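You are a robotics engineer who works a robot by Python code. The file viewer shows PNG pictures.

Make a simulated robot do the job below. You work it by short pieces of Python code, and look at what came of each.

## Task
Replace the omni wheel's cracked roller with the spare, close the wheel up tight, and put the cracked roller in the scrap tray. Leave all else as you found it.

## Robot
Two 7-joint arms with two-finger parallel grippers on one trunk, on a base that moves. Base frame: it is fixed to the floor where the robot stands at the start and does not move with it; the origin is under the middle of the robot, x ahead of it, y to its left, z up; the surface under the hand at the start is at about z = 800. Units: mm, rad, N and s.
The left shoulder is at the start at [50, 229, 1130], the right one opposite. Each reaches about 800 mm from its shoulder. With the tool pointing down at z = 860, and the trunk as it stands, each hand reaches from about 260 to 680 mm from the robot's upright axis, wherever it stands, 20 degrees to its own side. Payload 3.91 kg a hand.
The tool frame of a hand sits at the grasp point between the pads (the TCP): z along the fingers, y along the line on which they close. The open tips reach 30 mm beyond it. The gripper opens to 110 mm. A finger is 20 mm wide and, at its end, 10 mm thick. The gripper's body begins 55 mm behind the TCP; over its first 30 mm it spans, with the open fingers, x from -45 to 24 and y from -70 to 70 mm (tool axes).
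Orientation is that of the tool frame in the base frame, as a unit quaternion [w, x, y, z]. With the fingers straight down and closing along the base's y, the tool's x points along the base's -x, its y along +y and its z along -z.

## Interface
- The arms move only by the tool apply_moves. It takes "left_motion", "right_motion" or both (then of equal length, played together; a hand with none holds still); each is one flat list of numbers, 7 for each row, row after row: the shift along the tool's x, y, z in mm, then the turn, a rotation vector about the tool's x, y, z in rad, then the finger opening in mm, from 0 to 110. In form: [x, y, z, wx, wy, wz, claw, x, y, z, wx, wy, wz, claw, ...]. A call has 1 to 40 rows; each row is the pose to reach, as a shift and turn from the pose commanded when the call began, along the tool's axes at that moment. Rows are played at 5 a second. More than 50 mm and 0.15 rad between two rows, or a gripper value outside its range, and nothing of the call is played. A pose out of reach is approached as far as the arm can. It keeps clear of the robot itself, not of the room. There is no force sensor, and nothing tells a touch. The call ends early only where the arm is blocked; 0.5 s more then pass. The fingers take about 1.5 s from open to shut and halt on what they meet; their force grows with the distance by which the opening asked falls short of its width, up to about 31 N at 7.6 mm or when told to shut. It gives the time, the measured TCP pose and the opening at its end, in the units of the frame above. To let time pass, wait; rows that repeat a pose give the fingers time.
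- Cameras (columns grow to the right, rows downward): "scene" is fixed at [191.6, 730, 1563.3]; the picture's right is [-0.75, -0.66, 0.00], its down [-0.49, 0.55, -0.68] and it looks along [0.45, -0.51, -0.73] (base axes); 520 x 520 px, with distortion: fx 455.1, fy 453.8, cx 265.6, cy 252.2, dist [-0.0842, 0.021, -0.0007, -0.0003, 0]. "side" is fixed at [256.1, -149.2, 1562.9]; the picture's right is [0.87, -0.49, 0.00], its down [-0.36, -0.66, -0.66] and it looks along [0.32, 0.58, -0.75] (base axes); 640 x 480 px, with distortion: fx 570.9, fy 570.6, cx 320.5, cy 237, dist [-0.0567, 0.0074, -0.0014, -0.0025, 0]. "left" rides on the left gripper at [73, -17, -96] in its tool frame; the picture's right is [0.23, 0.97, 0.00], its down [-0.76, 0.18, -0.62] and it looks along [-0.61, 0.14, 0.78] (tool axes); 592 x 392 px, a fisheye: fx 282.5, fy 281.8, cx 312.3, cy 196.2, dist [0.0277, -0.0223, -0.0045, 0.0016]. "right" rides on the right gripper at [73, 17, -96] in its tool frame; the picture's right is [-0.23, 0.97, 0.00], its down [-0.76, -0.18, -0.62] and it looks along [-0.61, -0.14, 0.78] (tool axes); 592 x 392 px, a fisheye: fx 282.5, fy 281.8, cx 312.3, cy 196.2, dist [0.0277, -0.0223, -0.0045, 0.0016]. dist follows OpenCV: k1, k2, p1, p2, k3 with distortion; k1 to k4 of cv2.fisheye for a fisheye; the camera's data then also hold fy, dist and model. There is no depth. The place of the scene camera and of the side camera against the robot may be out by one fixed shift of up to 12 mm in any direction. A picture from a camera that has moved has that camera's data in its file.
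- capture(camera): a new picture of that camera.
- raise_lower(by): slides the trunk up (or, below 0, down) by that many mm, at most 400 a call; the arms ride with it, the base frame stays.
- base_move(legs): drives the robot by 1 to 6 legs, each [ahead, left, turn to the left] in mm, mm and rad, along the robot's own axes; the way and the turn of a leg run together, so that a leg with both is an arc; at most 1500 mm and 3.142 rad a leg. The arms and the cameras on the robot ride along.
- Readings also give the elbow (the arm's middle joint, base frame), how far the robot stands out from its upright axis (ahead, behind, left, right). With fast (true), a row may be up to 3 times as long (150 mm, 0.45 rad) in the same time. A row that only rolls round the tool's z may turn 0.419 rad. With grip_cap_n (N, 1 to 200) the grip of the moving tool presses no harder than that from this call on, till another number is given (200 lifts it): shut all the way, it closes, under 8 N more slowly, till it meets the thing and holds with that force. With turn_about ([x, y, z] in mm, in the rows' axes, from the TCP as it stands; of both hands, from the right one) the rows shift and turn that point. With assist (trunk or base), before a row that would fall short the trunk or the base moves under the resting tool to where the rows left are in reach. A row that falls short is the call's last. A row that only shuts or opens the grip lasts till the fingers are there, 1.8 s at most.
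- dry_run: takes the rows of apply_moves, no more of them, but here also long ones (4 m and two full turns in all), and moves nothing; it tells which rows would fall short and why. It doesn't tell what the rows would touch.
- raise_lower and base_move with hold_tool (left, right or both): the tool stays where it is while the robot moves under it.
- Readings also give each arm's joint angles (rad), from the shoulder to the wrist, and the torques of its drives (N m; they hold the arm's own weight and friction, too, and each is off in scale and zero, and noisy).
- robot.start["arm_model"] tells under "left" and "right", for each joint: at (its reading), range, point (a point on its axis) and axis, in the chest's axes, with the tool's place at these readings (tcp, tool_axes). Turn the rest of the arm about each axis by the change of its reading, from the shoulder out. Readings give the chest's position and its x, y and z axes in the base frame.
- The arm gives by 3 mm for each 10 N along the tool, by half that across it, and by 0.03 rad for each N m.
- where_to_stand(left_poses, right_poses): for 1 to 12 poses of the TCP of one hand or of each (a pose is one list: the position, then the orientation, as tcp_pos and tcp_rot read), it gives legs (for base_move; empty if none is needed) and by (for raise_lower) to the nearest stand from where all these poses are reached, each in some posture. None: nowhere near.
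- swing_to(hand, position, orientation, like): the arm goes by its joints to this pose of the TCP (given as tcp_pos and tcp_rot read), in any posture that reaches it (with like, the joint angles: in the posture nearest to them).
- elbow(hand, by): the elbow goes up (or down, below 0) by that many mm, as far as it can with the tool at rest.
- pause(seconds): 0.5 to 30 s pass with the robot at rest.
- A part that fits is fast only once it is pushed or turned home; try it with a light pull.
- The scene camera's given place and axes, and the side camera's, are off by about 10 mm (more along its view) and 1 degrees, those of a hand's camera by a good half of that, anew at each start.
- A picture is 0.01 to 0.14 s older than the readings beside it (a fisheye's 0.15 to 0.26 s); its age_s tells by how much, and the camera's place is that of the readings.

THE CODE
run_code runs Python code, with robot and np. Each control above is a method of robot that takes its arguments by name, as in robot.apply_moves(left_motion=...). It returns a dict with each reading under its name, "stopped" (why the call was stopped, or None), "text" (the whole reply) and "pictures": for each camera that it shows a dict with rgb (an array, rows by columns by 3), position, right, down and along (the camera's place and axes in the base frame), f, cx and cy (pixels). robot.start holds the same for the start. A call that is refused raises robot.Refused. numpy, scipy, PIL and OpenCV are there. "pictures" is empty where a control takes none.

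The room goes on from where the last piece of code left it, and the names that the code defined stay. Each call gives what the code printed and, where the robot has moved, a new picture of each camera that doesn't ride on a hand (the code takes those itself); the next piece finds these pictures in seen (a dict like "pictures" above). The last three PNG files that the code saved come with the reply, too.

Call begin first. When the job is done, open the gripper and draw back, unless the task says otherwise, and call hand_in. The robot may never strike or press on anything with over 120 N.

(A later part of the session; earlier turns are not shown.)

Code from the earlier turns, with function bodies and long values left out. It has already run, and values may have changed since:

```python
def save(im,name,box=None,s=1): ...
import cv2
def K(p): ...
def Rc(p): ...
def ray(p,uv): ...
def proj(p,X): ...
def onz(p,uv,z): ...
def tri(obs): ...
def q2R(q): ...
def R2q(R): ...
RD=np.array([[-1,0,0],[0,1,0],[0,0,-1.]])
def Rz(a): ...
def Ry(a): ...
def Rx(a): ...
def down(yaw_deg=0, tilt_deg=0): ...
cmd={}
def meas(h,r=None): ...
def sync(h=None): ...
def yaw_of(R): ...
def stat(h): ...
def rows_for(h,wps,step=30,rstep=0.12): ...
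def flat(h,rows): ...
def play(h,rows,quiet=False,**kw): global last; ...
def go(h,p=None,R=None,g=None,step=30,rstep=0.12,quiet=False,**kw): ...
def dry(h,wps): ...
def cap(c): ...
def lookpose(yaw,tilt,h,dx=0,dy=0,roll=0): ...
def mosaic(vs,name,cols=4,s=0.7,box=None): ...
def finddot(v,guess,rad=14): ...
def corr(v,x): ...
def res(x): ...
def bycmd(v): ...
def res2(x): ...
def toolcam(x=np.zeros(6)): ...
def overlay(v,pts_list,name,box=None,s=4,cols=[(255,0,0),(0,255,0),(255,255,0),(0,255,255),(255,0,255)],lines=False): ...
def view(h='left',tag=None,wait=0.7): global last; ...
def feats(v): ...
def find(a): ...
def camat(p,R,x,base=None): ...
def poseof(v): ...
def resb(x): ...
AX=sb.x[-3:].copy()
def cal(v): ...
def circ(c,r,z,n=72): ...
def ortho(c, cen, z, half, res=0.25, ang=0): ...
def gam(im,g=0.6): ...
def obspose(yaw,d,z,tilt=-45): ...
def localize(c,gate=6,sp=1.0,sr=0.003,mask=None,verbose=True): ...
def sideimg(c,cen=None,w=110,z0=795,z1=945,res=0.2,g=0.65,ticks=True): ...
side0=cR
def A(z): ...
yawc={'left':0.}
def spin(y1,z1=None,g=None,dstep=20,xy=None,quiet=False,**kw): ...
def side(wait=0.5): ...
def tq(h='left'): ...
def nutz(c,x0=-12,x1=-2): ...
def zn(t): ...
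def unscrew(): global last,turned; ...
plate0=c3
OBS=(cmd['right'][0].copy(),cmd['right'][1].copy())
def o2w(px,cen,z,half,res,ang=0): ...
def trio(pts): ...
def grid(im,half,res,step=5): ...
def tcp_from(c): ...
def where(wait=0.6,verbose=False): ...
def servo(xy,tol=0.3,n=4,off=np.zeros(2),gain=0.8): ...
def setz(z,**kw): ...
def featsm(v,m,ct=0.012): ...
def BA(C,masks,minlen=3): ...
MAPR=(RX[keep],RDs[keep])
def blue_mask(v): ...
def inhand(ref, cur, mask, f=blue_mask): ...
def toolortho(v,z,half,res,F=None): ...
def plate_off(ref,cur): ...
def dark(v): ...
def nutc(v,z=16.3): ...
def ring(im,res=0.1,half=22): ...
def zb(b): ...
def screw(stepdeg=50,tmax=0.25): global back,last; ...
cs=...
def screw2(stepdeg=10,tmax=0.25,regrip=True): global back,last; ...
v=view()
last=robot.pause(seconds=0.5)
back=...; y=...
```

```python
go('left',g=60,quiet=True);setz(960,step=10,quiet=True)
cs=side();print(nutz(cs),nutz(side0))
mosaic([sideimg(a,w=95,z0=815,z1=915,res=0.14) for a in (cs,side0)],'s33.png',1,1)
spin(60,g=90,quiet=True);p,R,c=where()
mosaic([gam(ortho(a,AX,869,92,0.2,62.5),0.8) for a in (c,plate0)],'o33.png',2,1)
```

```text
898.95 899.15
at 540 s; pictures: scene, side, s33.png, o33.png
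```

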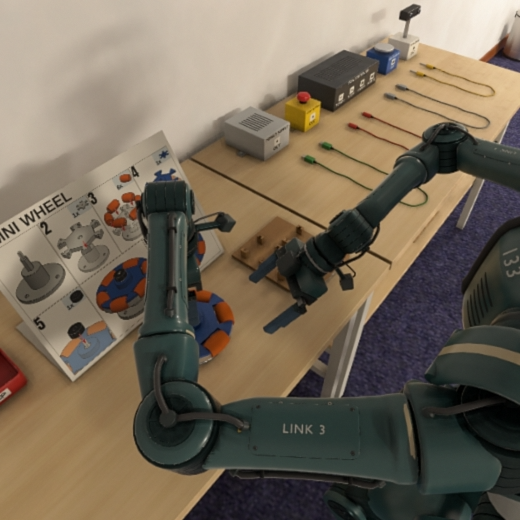

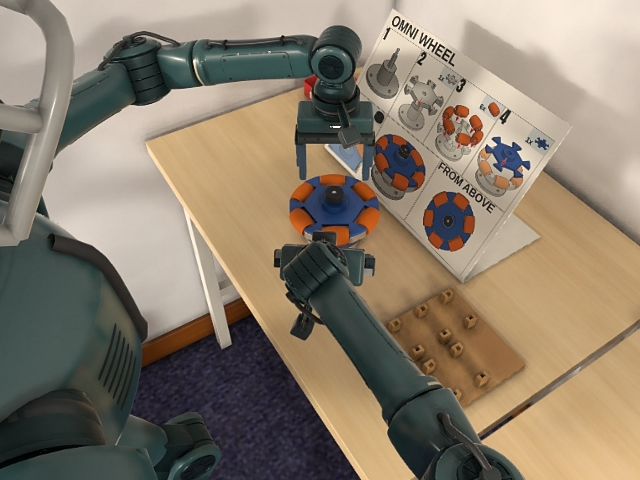

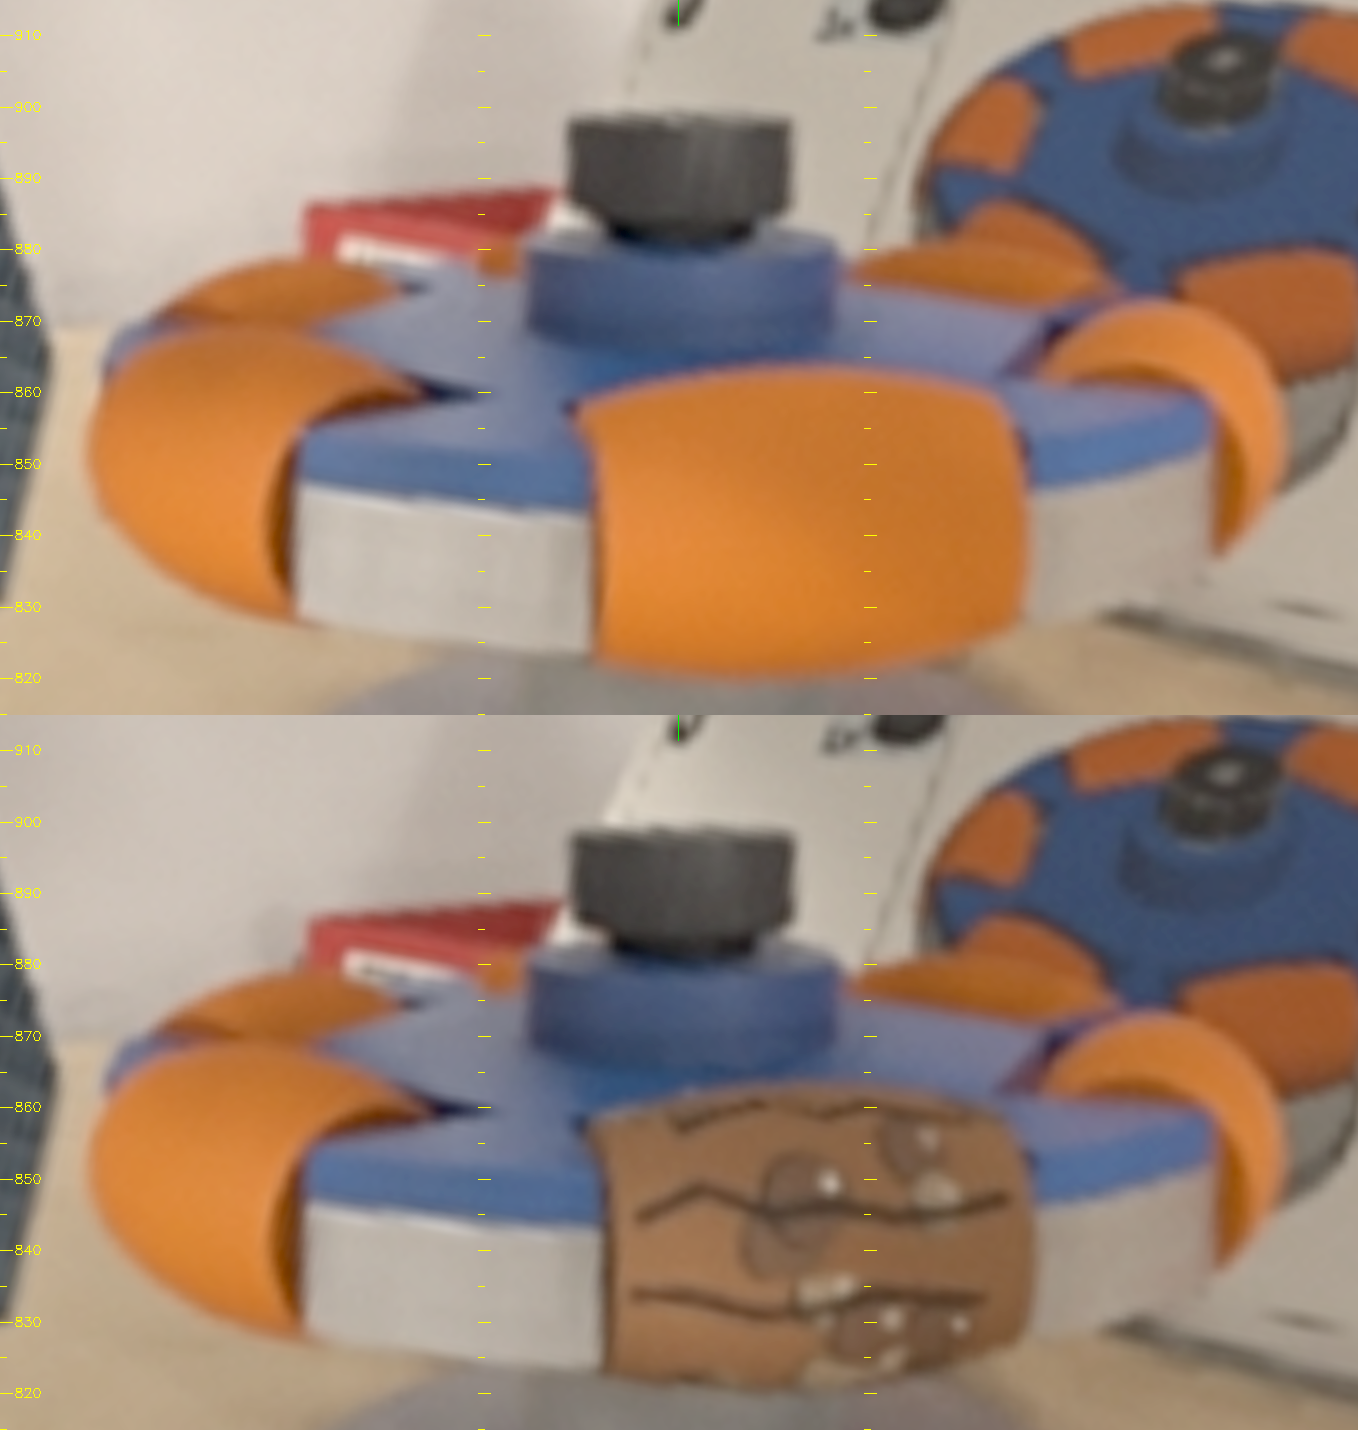

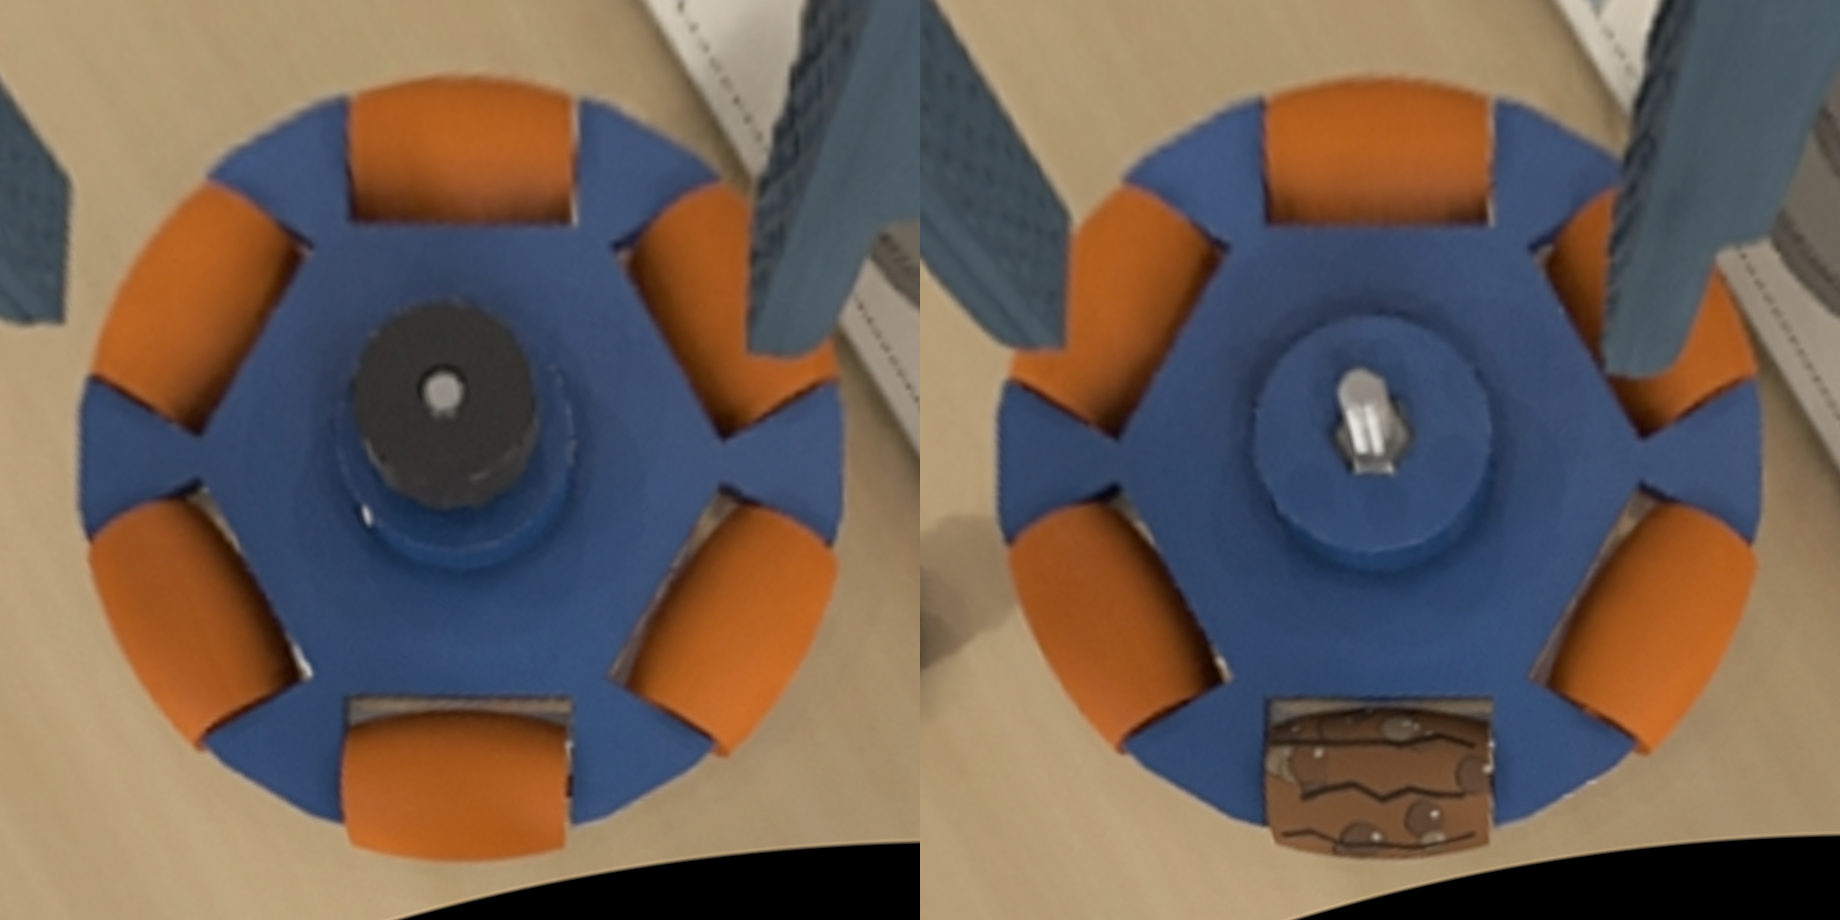

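```python
play('right',rows_for('right',[(OBS[0]+[-70,-130,90],OBS[1],110),(np.array([440,-40,1060.]),down(0),110),(np.array([400,-200,1060.]),down(0),110)]))
VT=[]
for p,R in [([650,640,980],down(30,-20)),([680,730,960],down(15,-25)),([720,740,1000],down(20,-25))]:
    ok=go('left',p,R,step=20);print(last['left_elbow'],last['stands out'])
    if not ok: break
    v=view();VT.append(cal(v))
mosaic([gam(a['rgb'],0.8) for a in VT],'h34.png',2,1.6)
```

```text
right t 545.5 pos [ 399.2 -199.7 1059.9] err [-0.8  0.3 -0.1] rot err(deg) [0.11 0.   0.11] yaw 0.1 w 110.1 q [ 1.85  1.65 -1.46  2.12 -1.37  1.92 -2.64] stop None
left t 548.0 pos [648.6 642.4 980.9] err [-1.4  2.4  0.9] rot err(deg) [-0.14 -0.17 -0.27] yaw 29.7 w 90.3 q [ 1.41  1.07 -1.27  1.51  1.2  -1.51  0.93] stop None
[311.7, 715.9, 1115.5] [594.0, 295.0, 555.0, 599.0]
left t 550.1 pos [678.5 730.4 962.8] err [-1.5  0.4  2.8] rot err(deg) [-0.01 -0.05 -0.06] yaw 14.9 w 90.3 q [ 1.34  1.1  -1.23  1.23  1.27 -1.26  0.38] stop None
[301.9, 719.4, 1111.0] [615.0, 295.0, 567.0, 599.0]
left t 551.8 pos [ 717.5  741.2 1004.2] err [-2.5  1.2  4.2] rot err(deg) [ 0.06  0.02 -0.04] yaw 20.0 w 90.3 q [ 1.48  0.94 -1.24  0.95  1.23 -1.33  0.34] stop None
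[344.1, 689.4, 1126.4] [658.0, 295.0, 577.0, 599.0]
at 552 s; pictures: scene, side, h34.png
```

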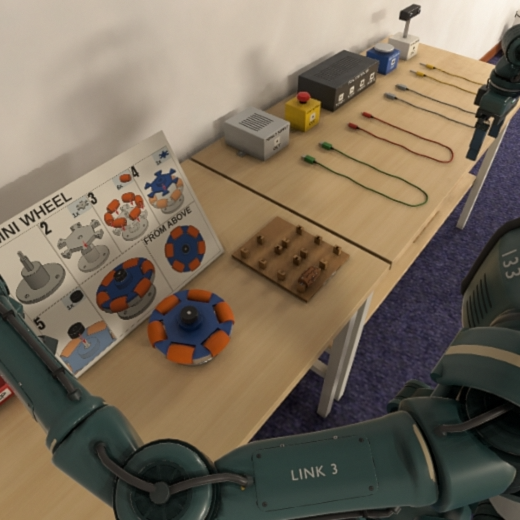

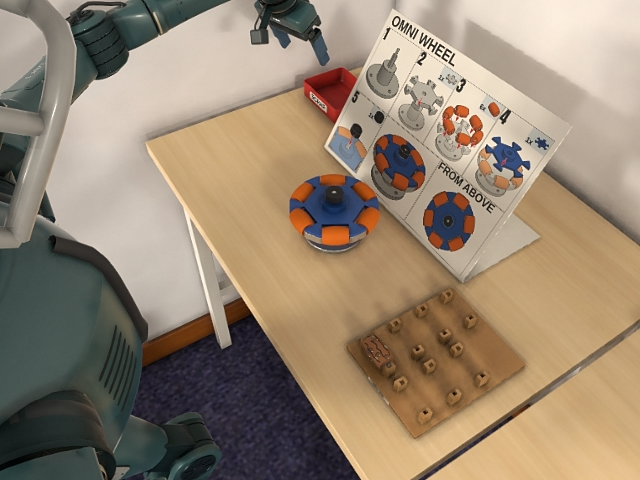

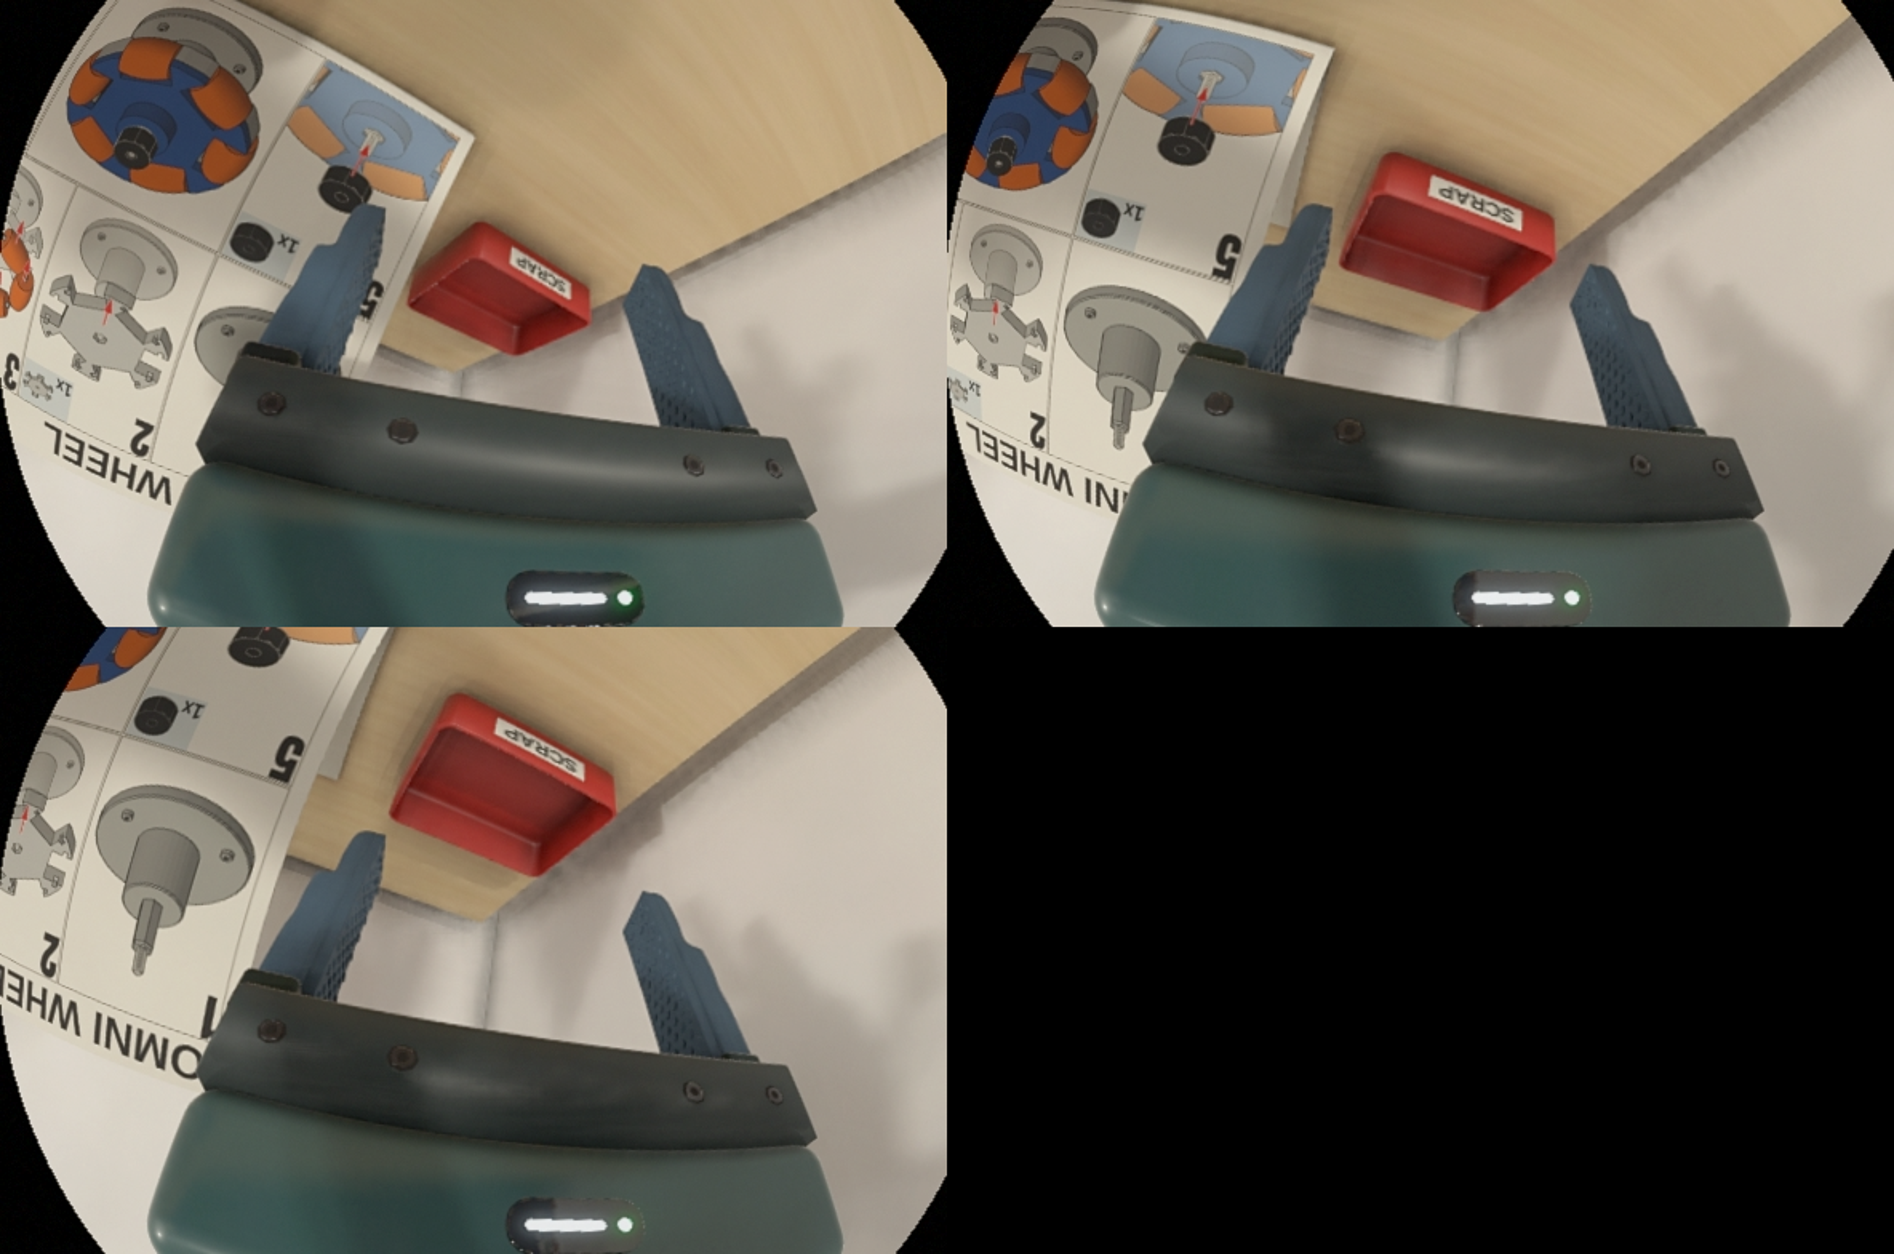

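```python
offs=[(0,0),(947,0),(0,627)]
def tt(pts): return tri([(c,(np.array(p)-o)/1.6) for c,o,p in zip(VT,offs,pts) if p is not None])
print('far right',tt([(408,304),(1339,268),(389,817)]))
print('far left',tt([(517,355),(1486,312),(537,877)]))
print('near left',tt([(591,320),(1557,259),(615,815)]))
print('near right top',tt([(463,247),(1374,188),(438,724)]))
print('near right bottom',tt([(480,222),(1390,152),(457,692)]))
print('table corner',tt([(455,372),(1440,343),(483,922)]))
print('wall corner',tt([(462,375),(1458,338),(495,920)]))
print('sign corner',tt([(475,135),(1335,48),None]))
print('table edge',onz(VT[1],((1850-947)/1.6,20/1.6),802),onz(VT[1],((1600-947)/1.6,215/1.6),802))
r=cv2.getPerspectiveTransform
save(gam(ortho(VT[2],[820,780],842,140,0.3),0.8),'o35.png')
for yaw,tilt in [(0,0),(15,-20),(20,-35),(25,-50)]:
    R=down(yaw,tilt);p=np.array([825,795,822])-R[:,2]*34
    print(yaw,tilt,p,robot.where_to_stand(left_poses=[list(map(float,p))+list(map(float,R2q(R)))])['text'].replace('\n',' '))
```

```text
far right (array([888.34, 722.37, 841.81]), [array([-1. ,  1.3]), array([ 0.5, -0.5]), array([ 0.5, -1.2])])
far left (array([882.64, 857.26, 840.8 ]), [array([-0.7,  0.7]), array([ 0.5, -0.1]), array([ 0.3, -0.9])])
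near left (array([787.92, 860.53, 832.2 ]), [array([-1.6,  1.3]), array([ 0.4, -0.8]), array([ 1.5, -1. ])])
near right top (array([804.87, 718.88, 821.63]), [array([-0.4,  0.7]), array([ 0.3, -0.7]), array([-0. , -0.2])])
near right bottom (array([787.8 , 720.12, 802.34]), [array([-0.1, -0.1]), array([0.3, 0.4]), array([-0.2, -0.3])])
table corner (array([1032.53,  884.48,  812.6 ]), [array([-0.3,  1.4]), array([ 1.1, -0.8]), array([-0.9, -0.8])])
wall corner (array([1054.78,  914.68,  793.08]), [array([ 0.9, -1.5]), array([-1. ,  0.8]), array([0.2, 1. ])])
sign corner (array([723.86, 660.53, 803.7 ]), [array([-0.3,  0.5]), array([ 0.2, -0.6])])
table edge [524.97 872.41 802.  ] [756.6  878.16 802.  ]
0 0 [825. 795. 856.] legs: [[150.0, 225.0, 0.0], [0.0, 0.0, -0.262]] by: -100.0
15 -20 [813.77 791.99 853.95] legs: [[150.0, 150.0, 0.0]] by: -100.0
20 -35 [806.67 788.33 849.85] legs: [[150.0, 75.0, 0.0]] by: 0.0
25 -50 [801.39 783.99 843.85] legs: [[150.0, 75.0, 0.0]] by: 0.0
at 552 s; pictures: scene, side, o35.png
```

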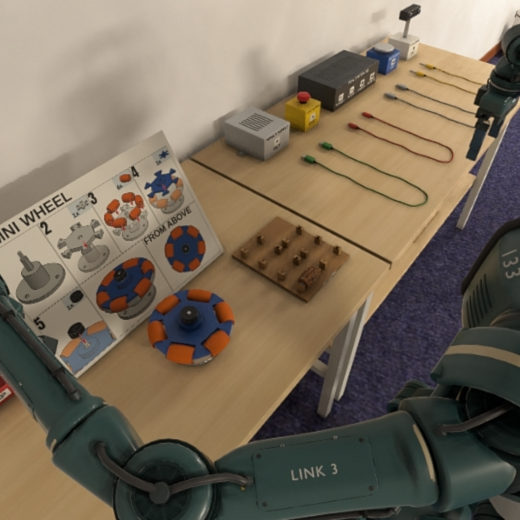

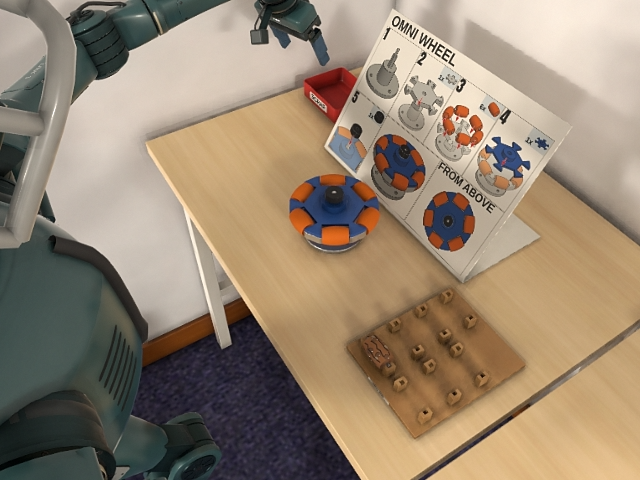

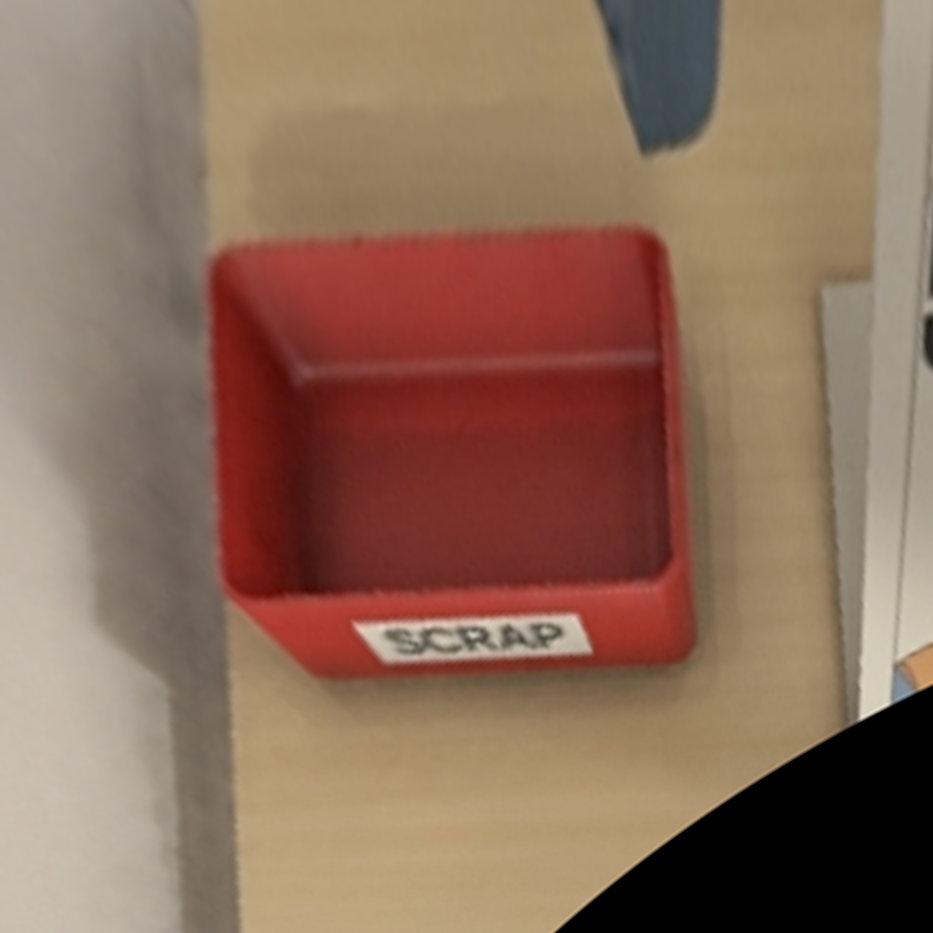

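```python
go('left',[640,620,985],down(20,-15),step=25,quiet=True);go('left',[590,400,980],down(2.7),g=54,quiet=True);yawc['left']=2.7
MX,MD=MAPR
go('left',[548.7,188.8,950],quiet=True);setz(875,step=15,quiet=True);setz(859.0,step=4,quiet=True)
c=servo(np.array([548.3,189.6]),tol=0.8,gain=0.6,n=2);print(tq())
go('left',g=0,grip_cap_n=25);last=robot.pause(seconds=1.0);stat('left')
setz(868,step=2,quiet=True);setz(900,step=6,quiet=True);v=view()
mosaic([gam(a['rgb'],0.8) for a in (c,v)],'h36.png',2,4,(210,70,430,230))
```

```text
true [548.03 189.61 862.18] yaw 2.70 err [0.25 0.03] cmd [548.7 188.8 859. ]
[10.59 -0.69  4.09  1.21  0.03  0.04 -0.06]
left t 564.0 pos [546.  188.5 868.6] err [-2.7 -0.3  9.6] rot err(deg) [ 0.01 -0.46 -0.06] yaw 2.6 w 0.0 q [ 1.29  0.13 -1.48  1.44  1.28 -1.59  1.34] stop None
left t 565.0 pos [546.  188.6 868.5] err [-2.7 -0.2  9.5] rot err(deg) [ 0.01 -0.57 -0.06] yaw 2.6 w 0.0 q [ 1.29  0.13 -1.48  1.44  1.28 -1.59  1.34] stop None
at 569 s; pictures: scene, side, h36.png
```

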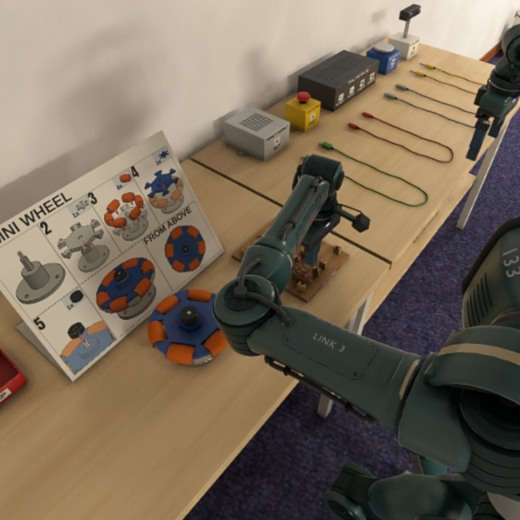

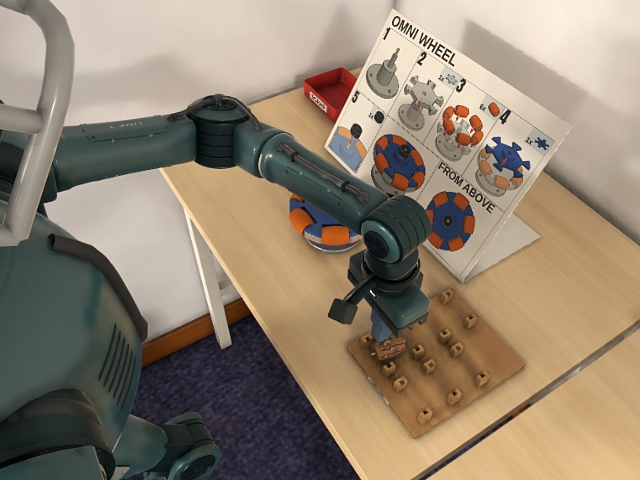

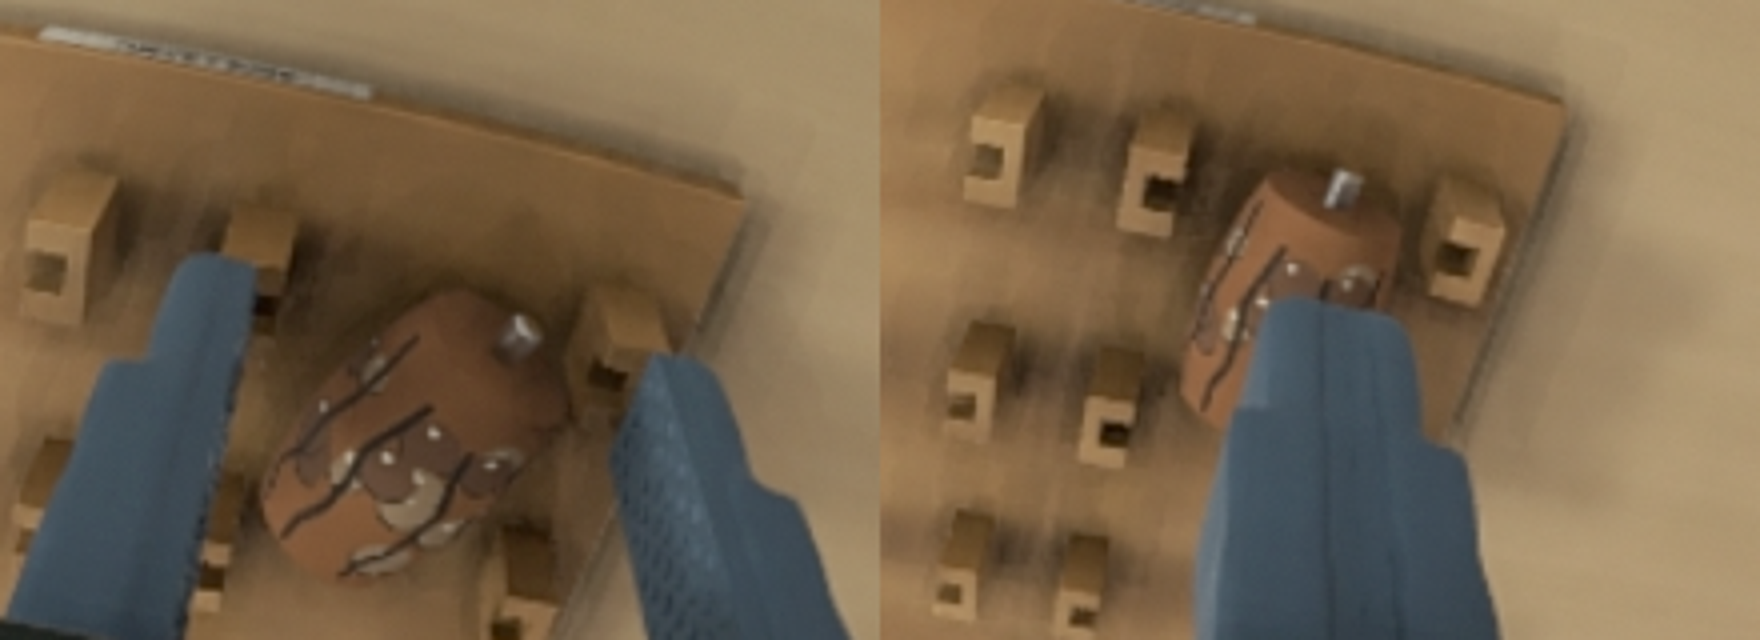

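```python
go('left',g=80,quiet=True)
VC=[]
for xy,z,y in [([590,195],905,2.7),([585,215],905,40),([575,175],905,-35)]:
    spin(y,z1=z,xy=xy,quiet=True);p,R,c=where(verbose=True);VC.append(c)
mosaic([gam(a['rgb'],0.8) for a in VC],'h37.png',3,2.2,(170,20,450,240))
mosaic([grid(gam(ortho(a,[570,190],824,55,0.18,0),0.8),55,0.18) for a in VC],'o37.png',3,1)
```

```text
localize n 127 inl 99 med 0.31 [-0.21 -0.33 -0.16] [0.02 0.03 0.08]
localize: few matches 5
localize n 9 inl 7 med 0.67 [-0.14 -0.12  0.07] [ 0.   -0.01  0.  ]
at 577 s; pictures: scene, side, h37.png, o37.png
```

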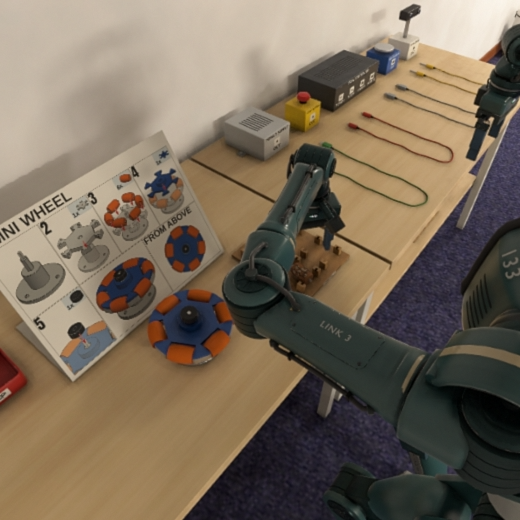

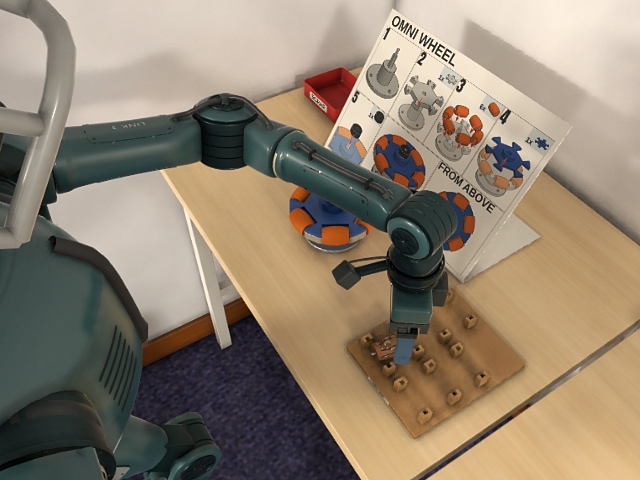

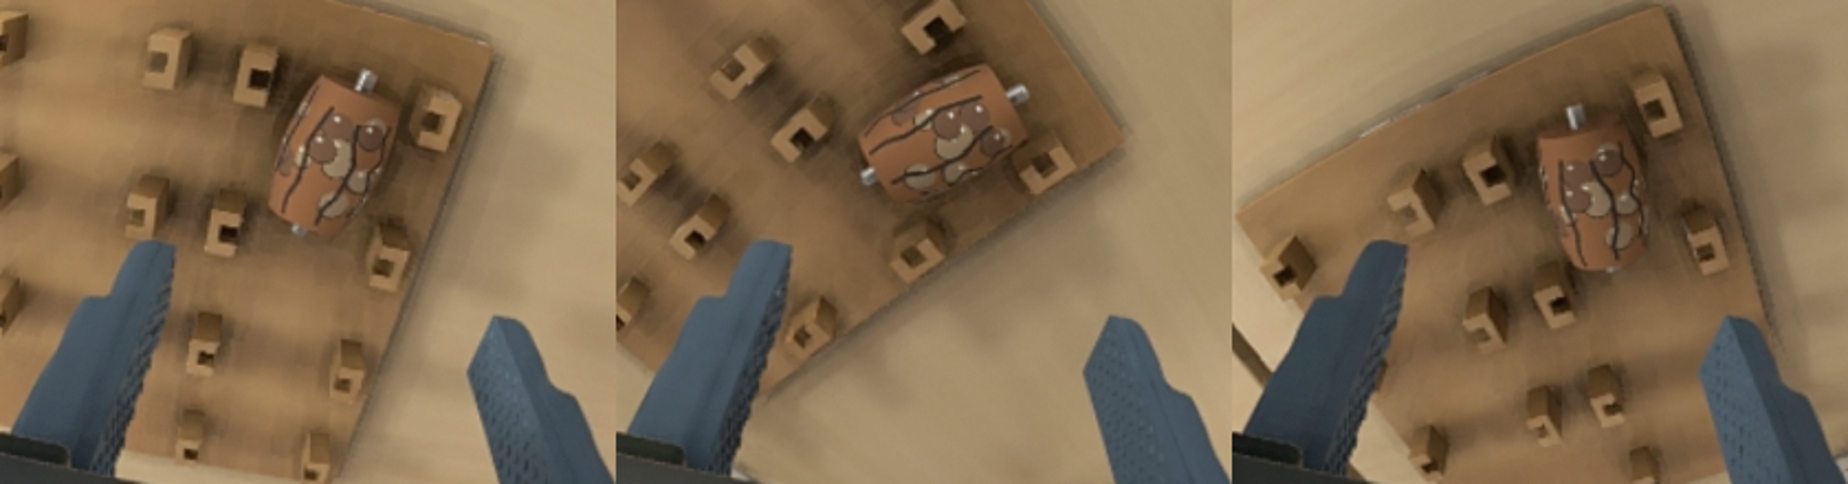

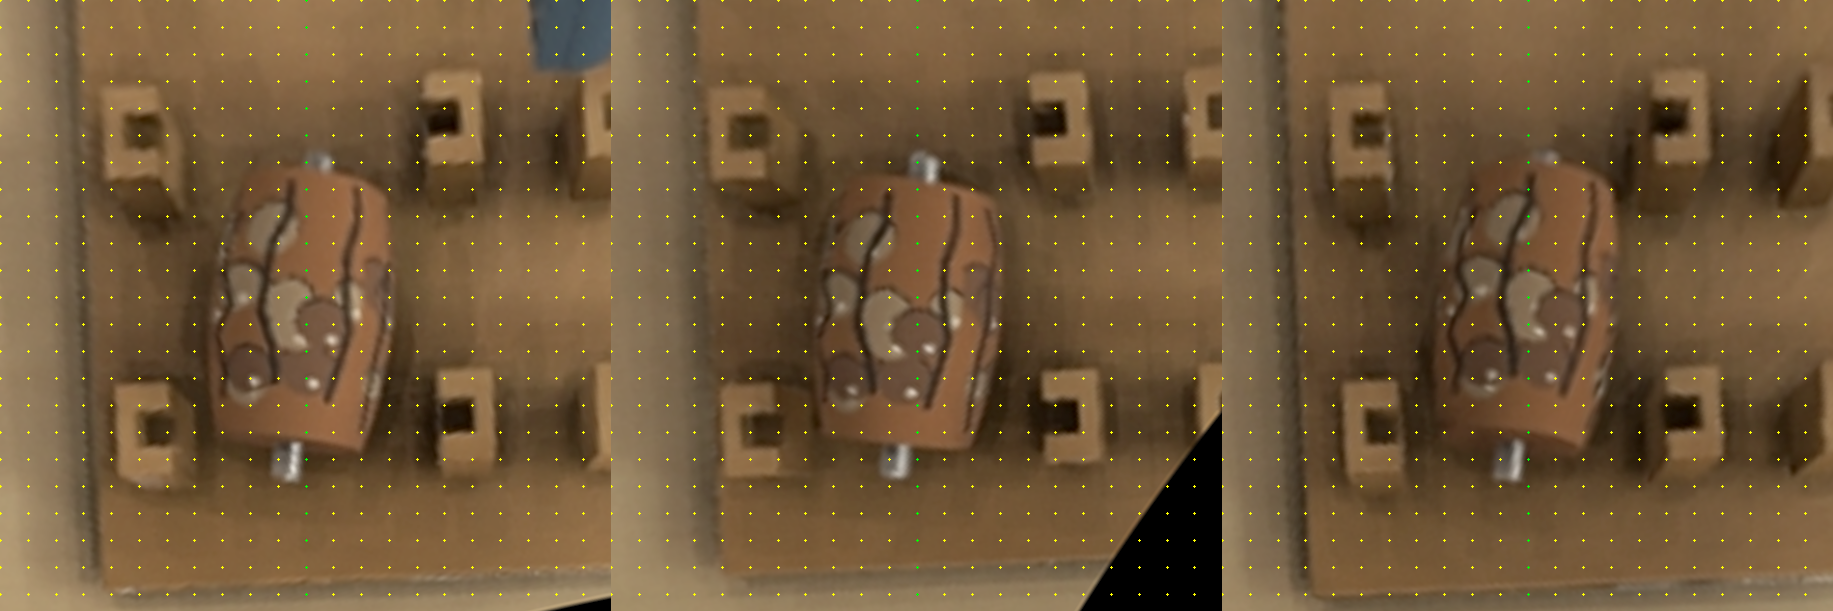

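```python
TR=np.array([573.5,190.0])
spin(-3.5,z1=895,xy=TR+[0.5,-0.6],g=46,quiet=True);last=robot.pause(seconds=0.5)
setz(875,step=3,quiet=True);c0=servo(TR,tol=0.7,gain=0.6,n=2);print(tq())
for z in (869,863,858,854,850,846.5,843.5):
    setz(z,step=2,quiet=True);p,R,c=where(0.5);print(z,p,meas('left')[0],tq(),last['chest position'][2])
    if p[2]-z>3: break
mosaic([gam(a['rgb'],0.8) for a in (c0,c)],'h38.png',2,4,(210,60,430,240))
```

```text
true [572.94 190.5  876.89] yaw -3.74 err [ 0.4  -0.45] cmd [574.  189.4 875. ]
[10.99 -0.98  4.07  1.3   0.03  0.04 -0.06]
869 [572.98 189.45 870.92] [572.9 188.5 871.2] [10.9  -0.94  3.98  1.25  0.02  0.05 -0.05] 1143.9
863 [572.69 189.81 864.75] [572.5 189.5 863.9] [10.9  -0.8   4.01  1.31  0.03  0.05 -0.07] 1143.9
858 [573.61 190.69 859.7 ] [574.2 190.7 861.2] [10.91 -1.3   3.98  1.37  0.04  0.03 -0.06] 1143.9
854 [573.25 191.1  856.1 ] [573.8 191.5 856.1] [10.83 -1.4   4.01  1.43  0.03  0.04 -0.07] 1143.9
850 [572.67 190.29 852.02] [572.5 189.9 851.2] [10.82 -1.25  3.96  1.42  0.03  0.05 -0.06] 1143.9
846.5 [573.44 190.58 848.98] [573.  190.8 849.6] [10.63 -0.79  3.96  1.41  0.01  0.04 -0.07] 1139.5
843.5 [573.15 190.18 846.19] [574.1 191.  846.5] [10.78 -0.8   3.95  1.27  0.03  0.04 -0.07] 1139.5
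at 590 s; pictures: scene, side, h38.png
```

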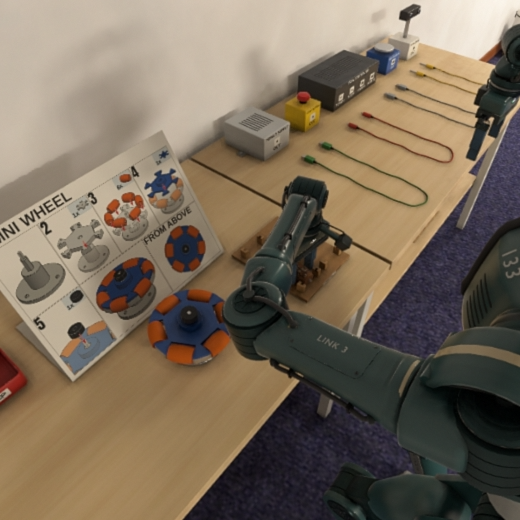

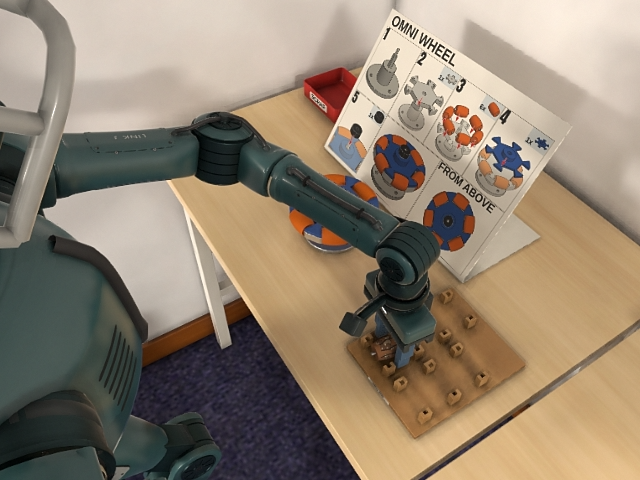

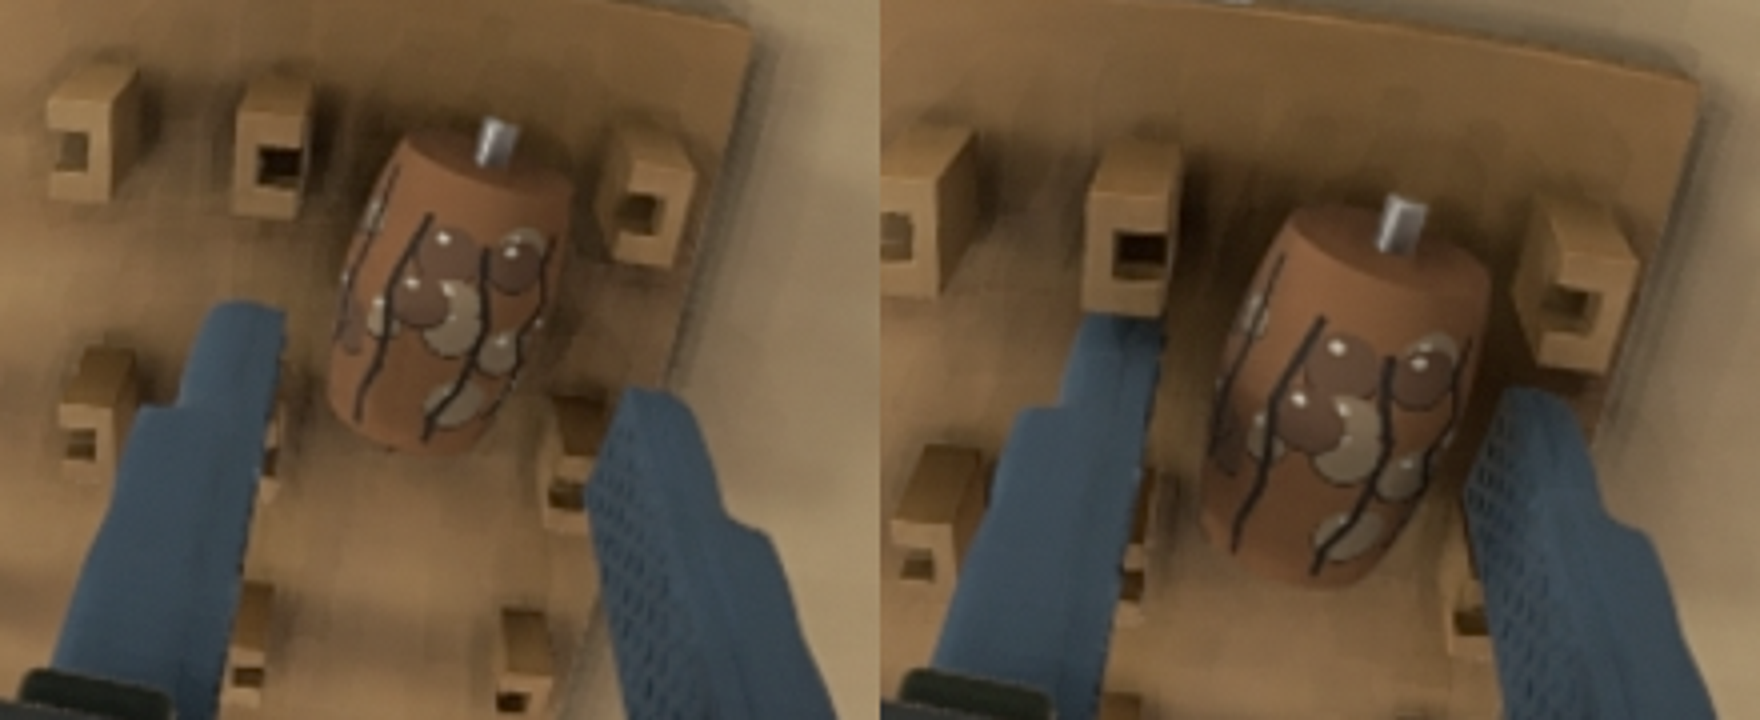

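```python
setz(842,step=2,quiet=True);last=robot.pause(seconds=0.5);print(meas('left')[0],tq())
go('left',g=0,grip_cap_n=25);last=robot.pause(seconds=1.0);stat('left');print(tq());v0=view(wait=0)
if 28<last['left_gripper_width']<35:
    setz(855,step=2,quiet=True);setz(890,step=5);v=view();print(last['left_gripper_width'])
    mosaic([gam(a['rgb'],0.8) for a in (v0,v)],'h39.png',2,4,(210,60,430,240))
```

```text
[573.  190.3 844.3] [10.86 -1.58  3.99  1.3   0.02  0.03 -0.07]
left t 592.0 pos [573.  190.2 844.3] err [-1.   0.8  2.3] rot err(deg) [-0.01 -0.23 -0.28] yaw -3.8 w 30.7 q [ 1.28  0.1  -1.5   1.3   1.28 -1.53  1.13] stop None
left t 593.0 pos [573.  190.2 844.3] err [-1.   0.8  2.3] rot err(deg) [-0.12 -0.23 -0.28] yaw -3.8 w 30.7 q [ 1.28  0.1  -1.5   1.3   1.28 -1.53  1.13] stop None
[10.77 -1.13  3.92  1.17  0.03  0.04 -0.06]
left t 596.4 pos [572.2 190.7 890.6] err [-1.8  1.3  0.6] rot err(deg) [-0.12 -0.23 -0.4 ] yaw -3.9 w 30.7 q [ 1.35  0.1  -1.45  1.35  1.33 -1.61  1.16] stop None
30.7
at 597 s; pictures: scene, side, h39.png
```

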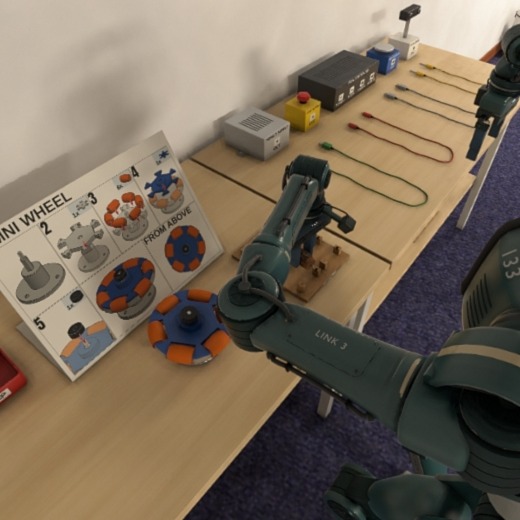

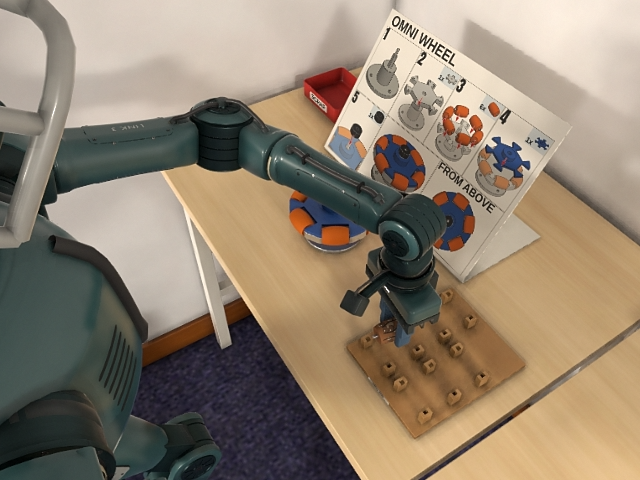

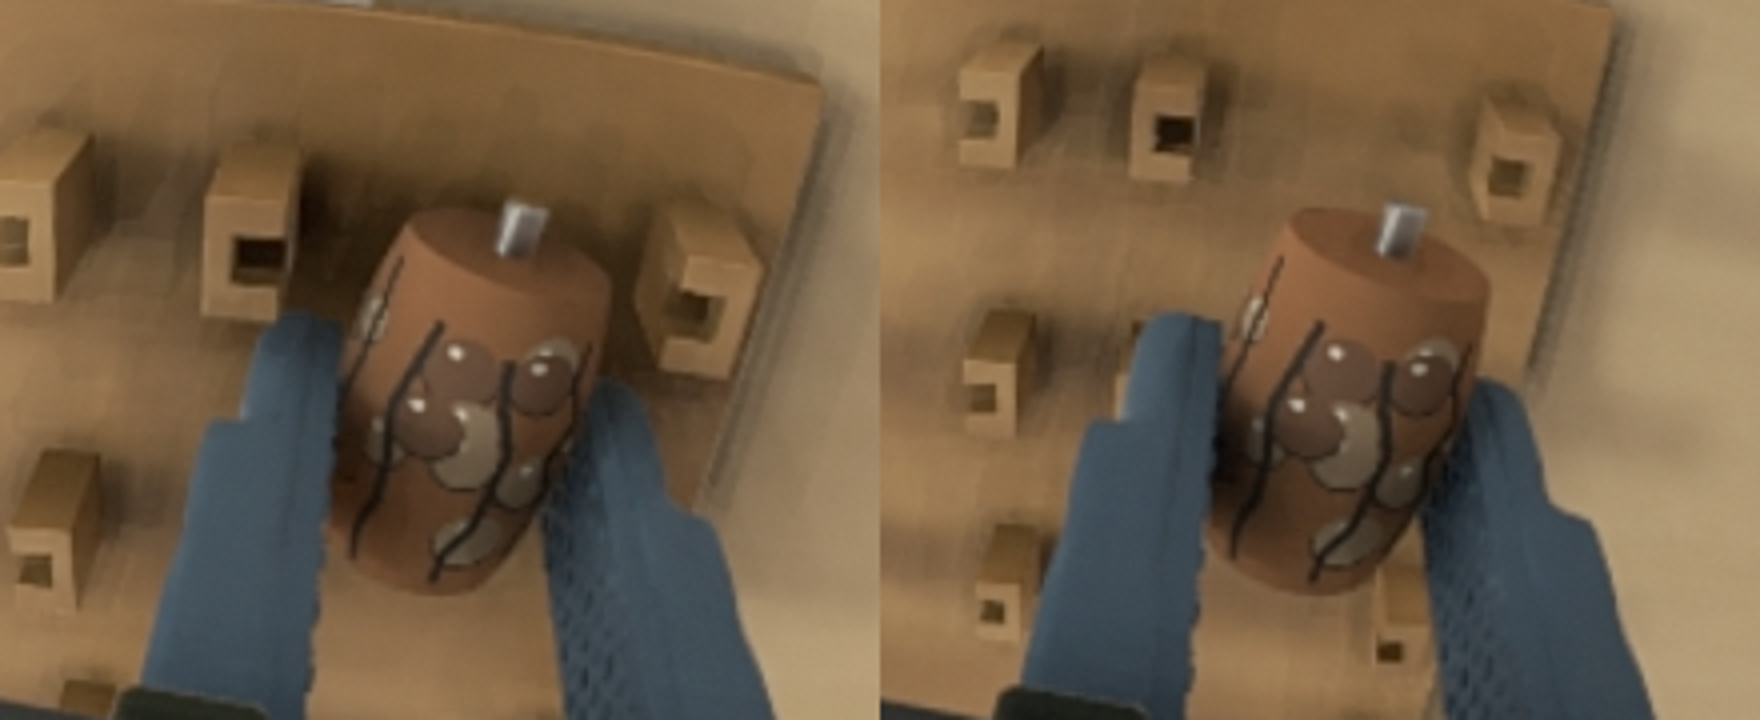

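```python
setz(985,step=15,quiet=True);go('left',[590,400,985],down(0),step=25,quiet=True);go('left',[640,620,985],down(12,-15),step=25,quiet=True)
go('left',[730,685,965],down(12,-28),step=15);print(last['left_elbow'],last['stands out'],last['robot x, y, heading'])
v=view();print(last['left_gripper_width']);save(gam(v['rgb'],0.8),'h40.png',s=2)
```

```text
left t 605.8 pos [728.7 685.7 969. ] err [-1.3  0.7  4. ] rot err(deg) [ 0.13 -0.14 -0.14] yaw 11.9 w 30.7 q [ 1.39  0.95 -1.26  1.12  1.23 -1.21  0.38] stop None
[341.9, 691.9, 1111.6] [658.0, 295.0, 534.0, 599.0] [98.6, 222.2, 0.006]
30.7
at 606 s; pictures: scene, side, h40.png
```

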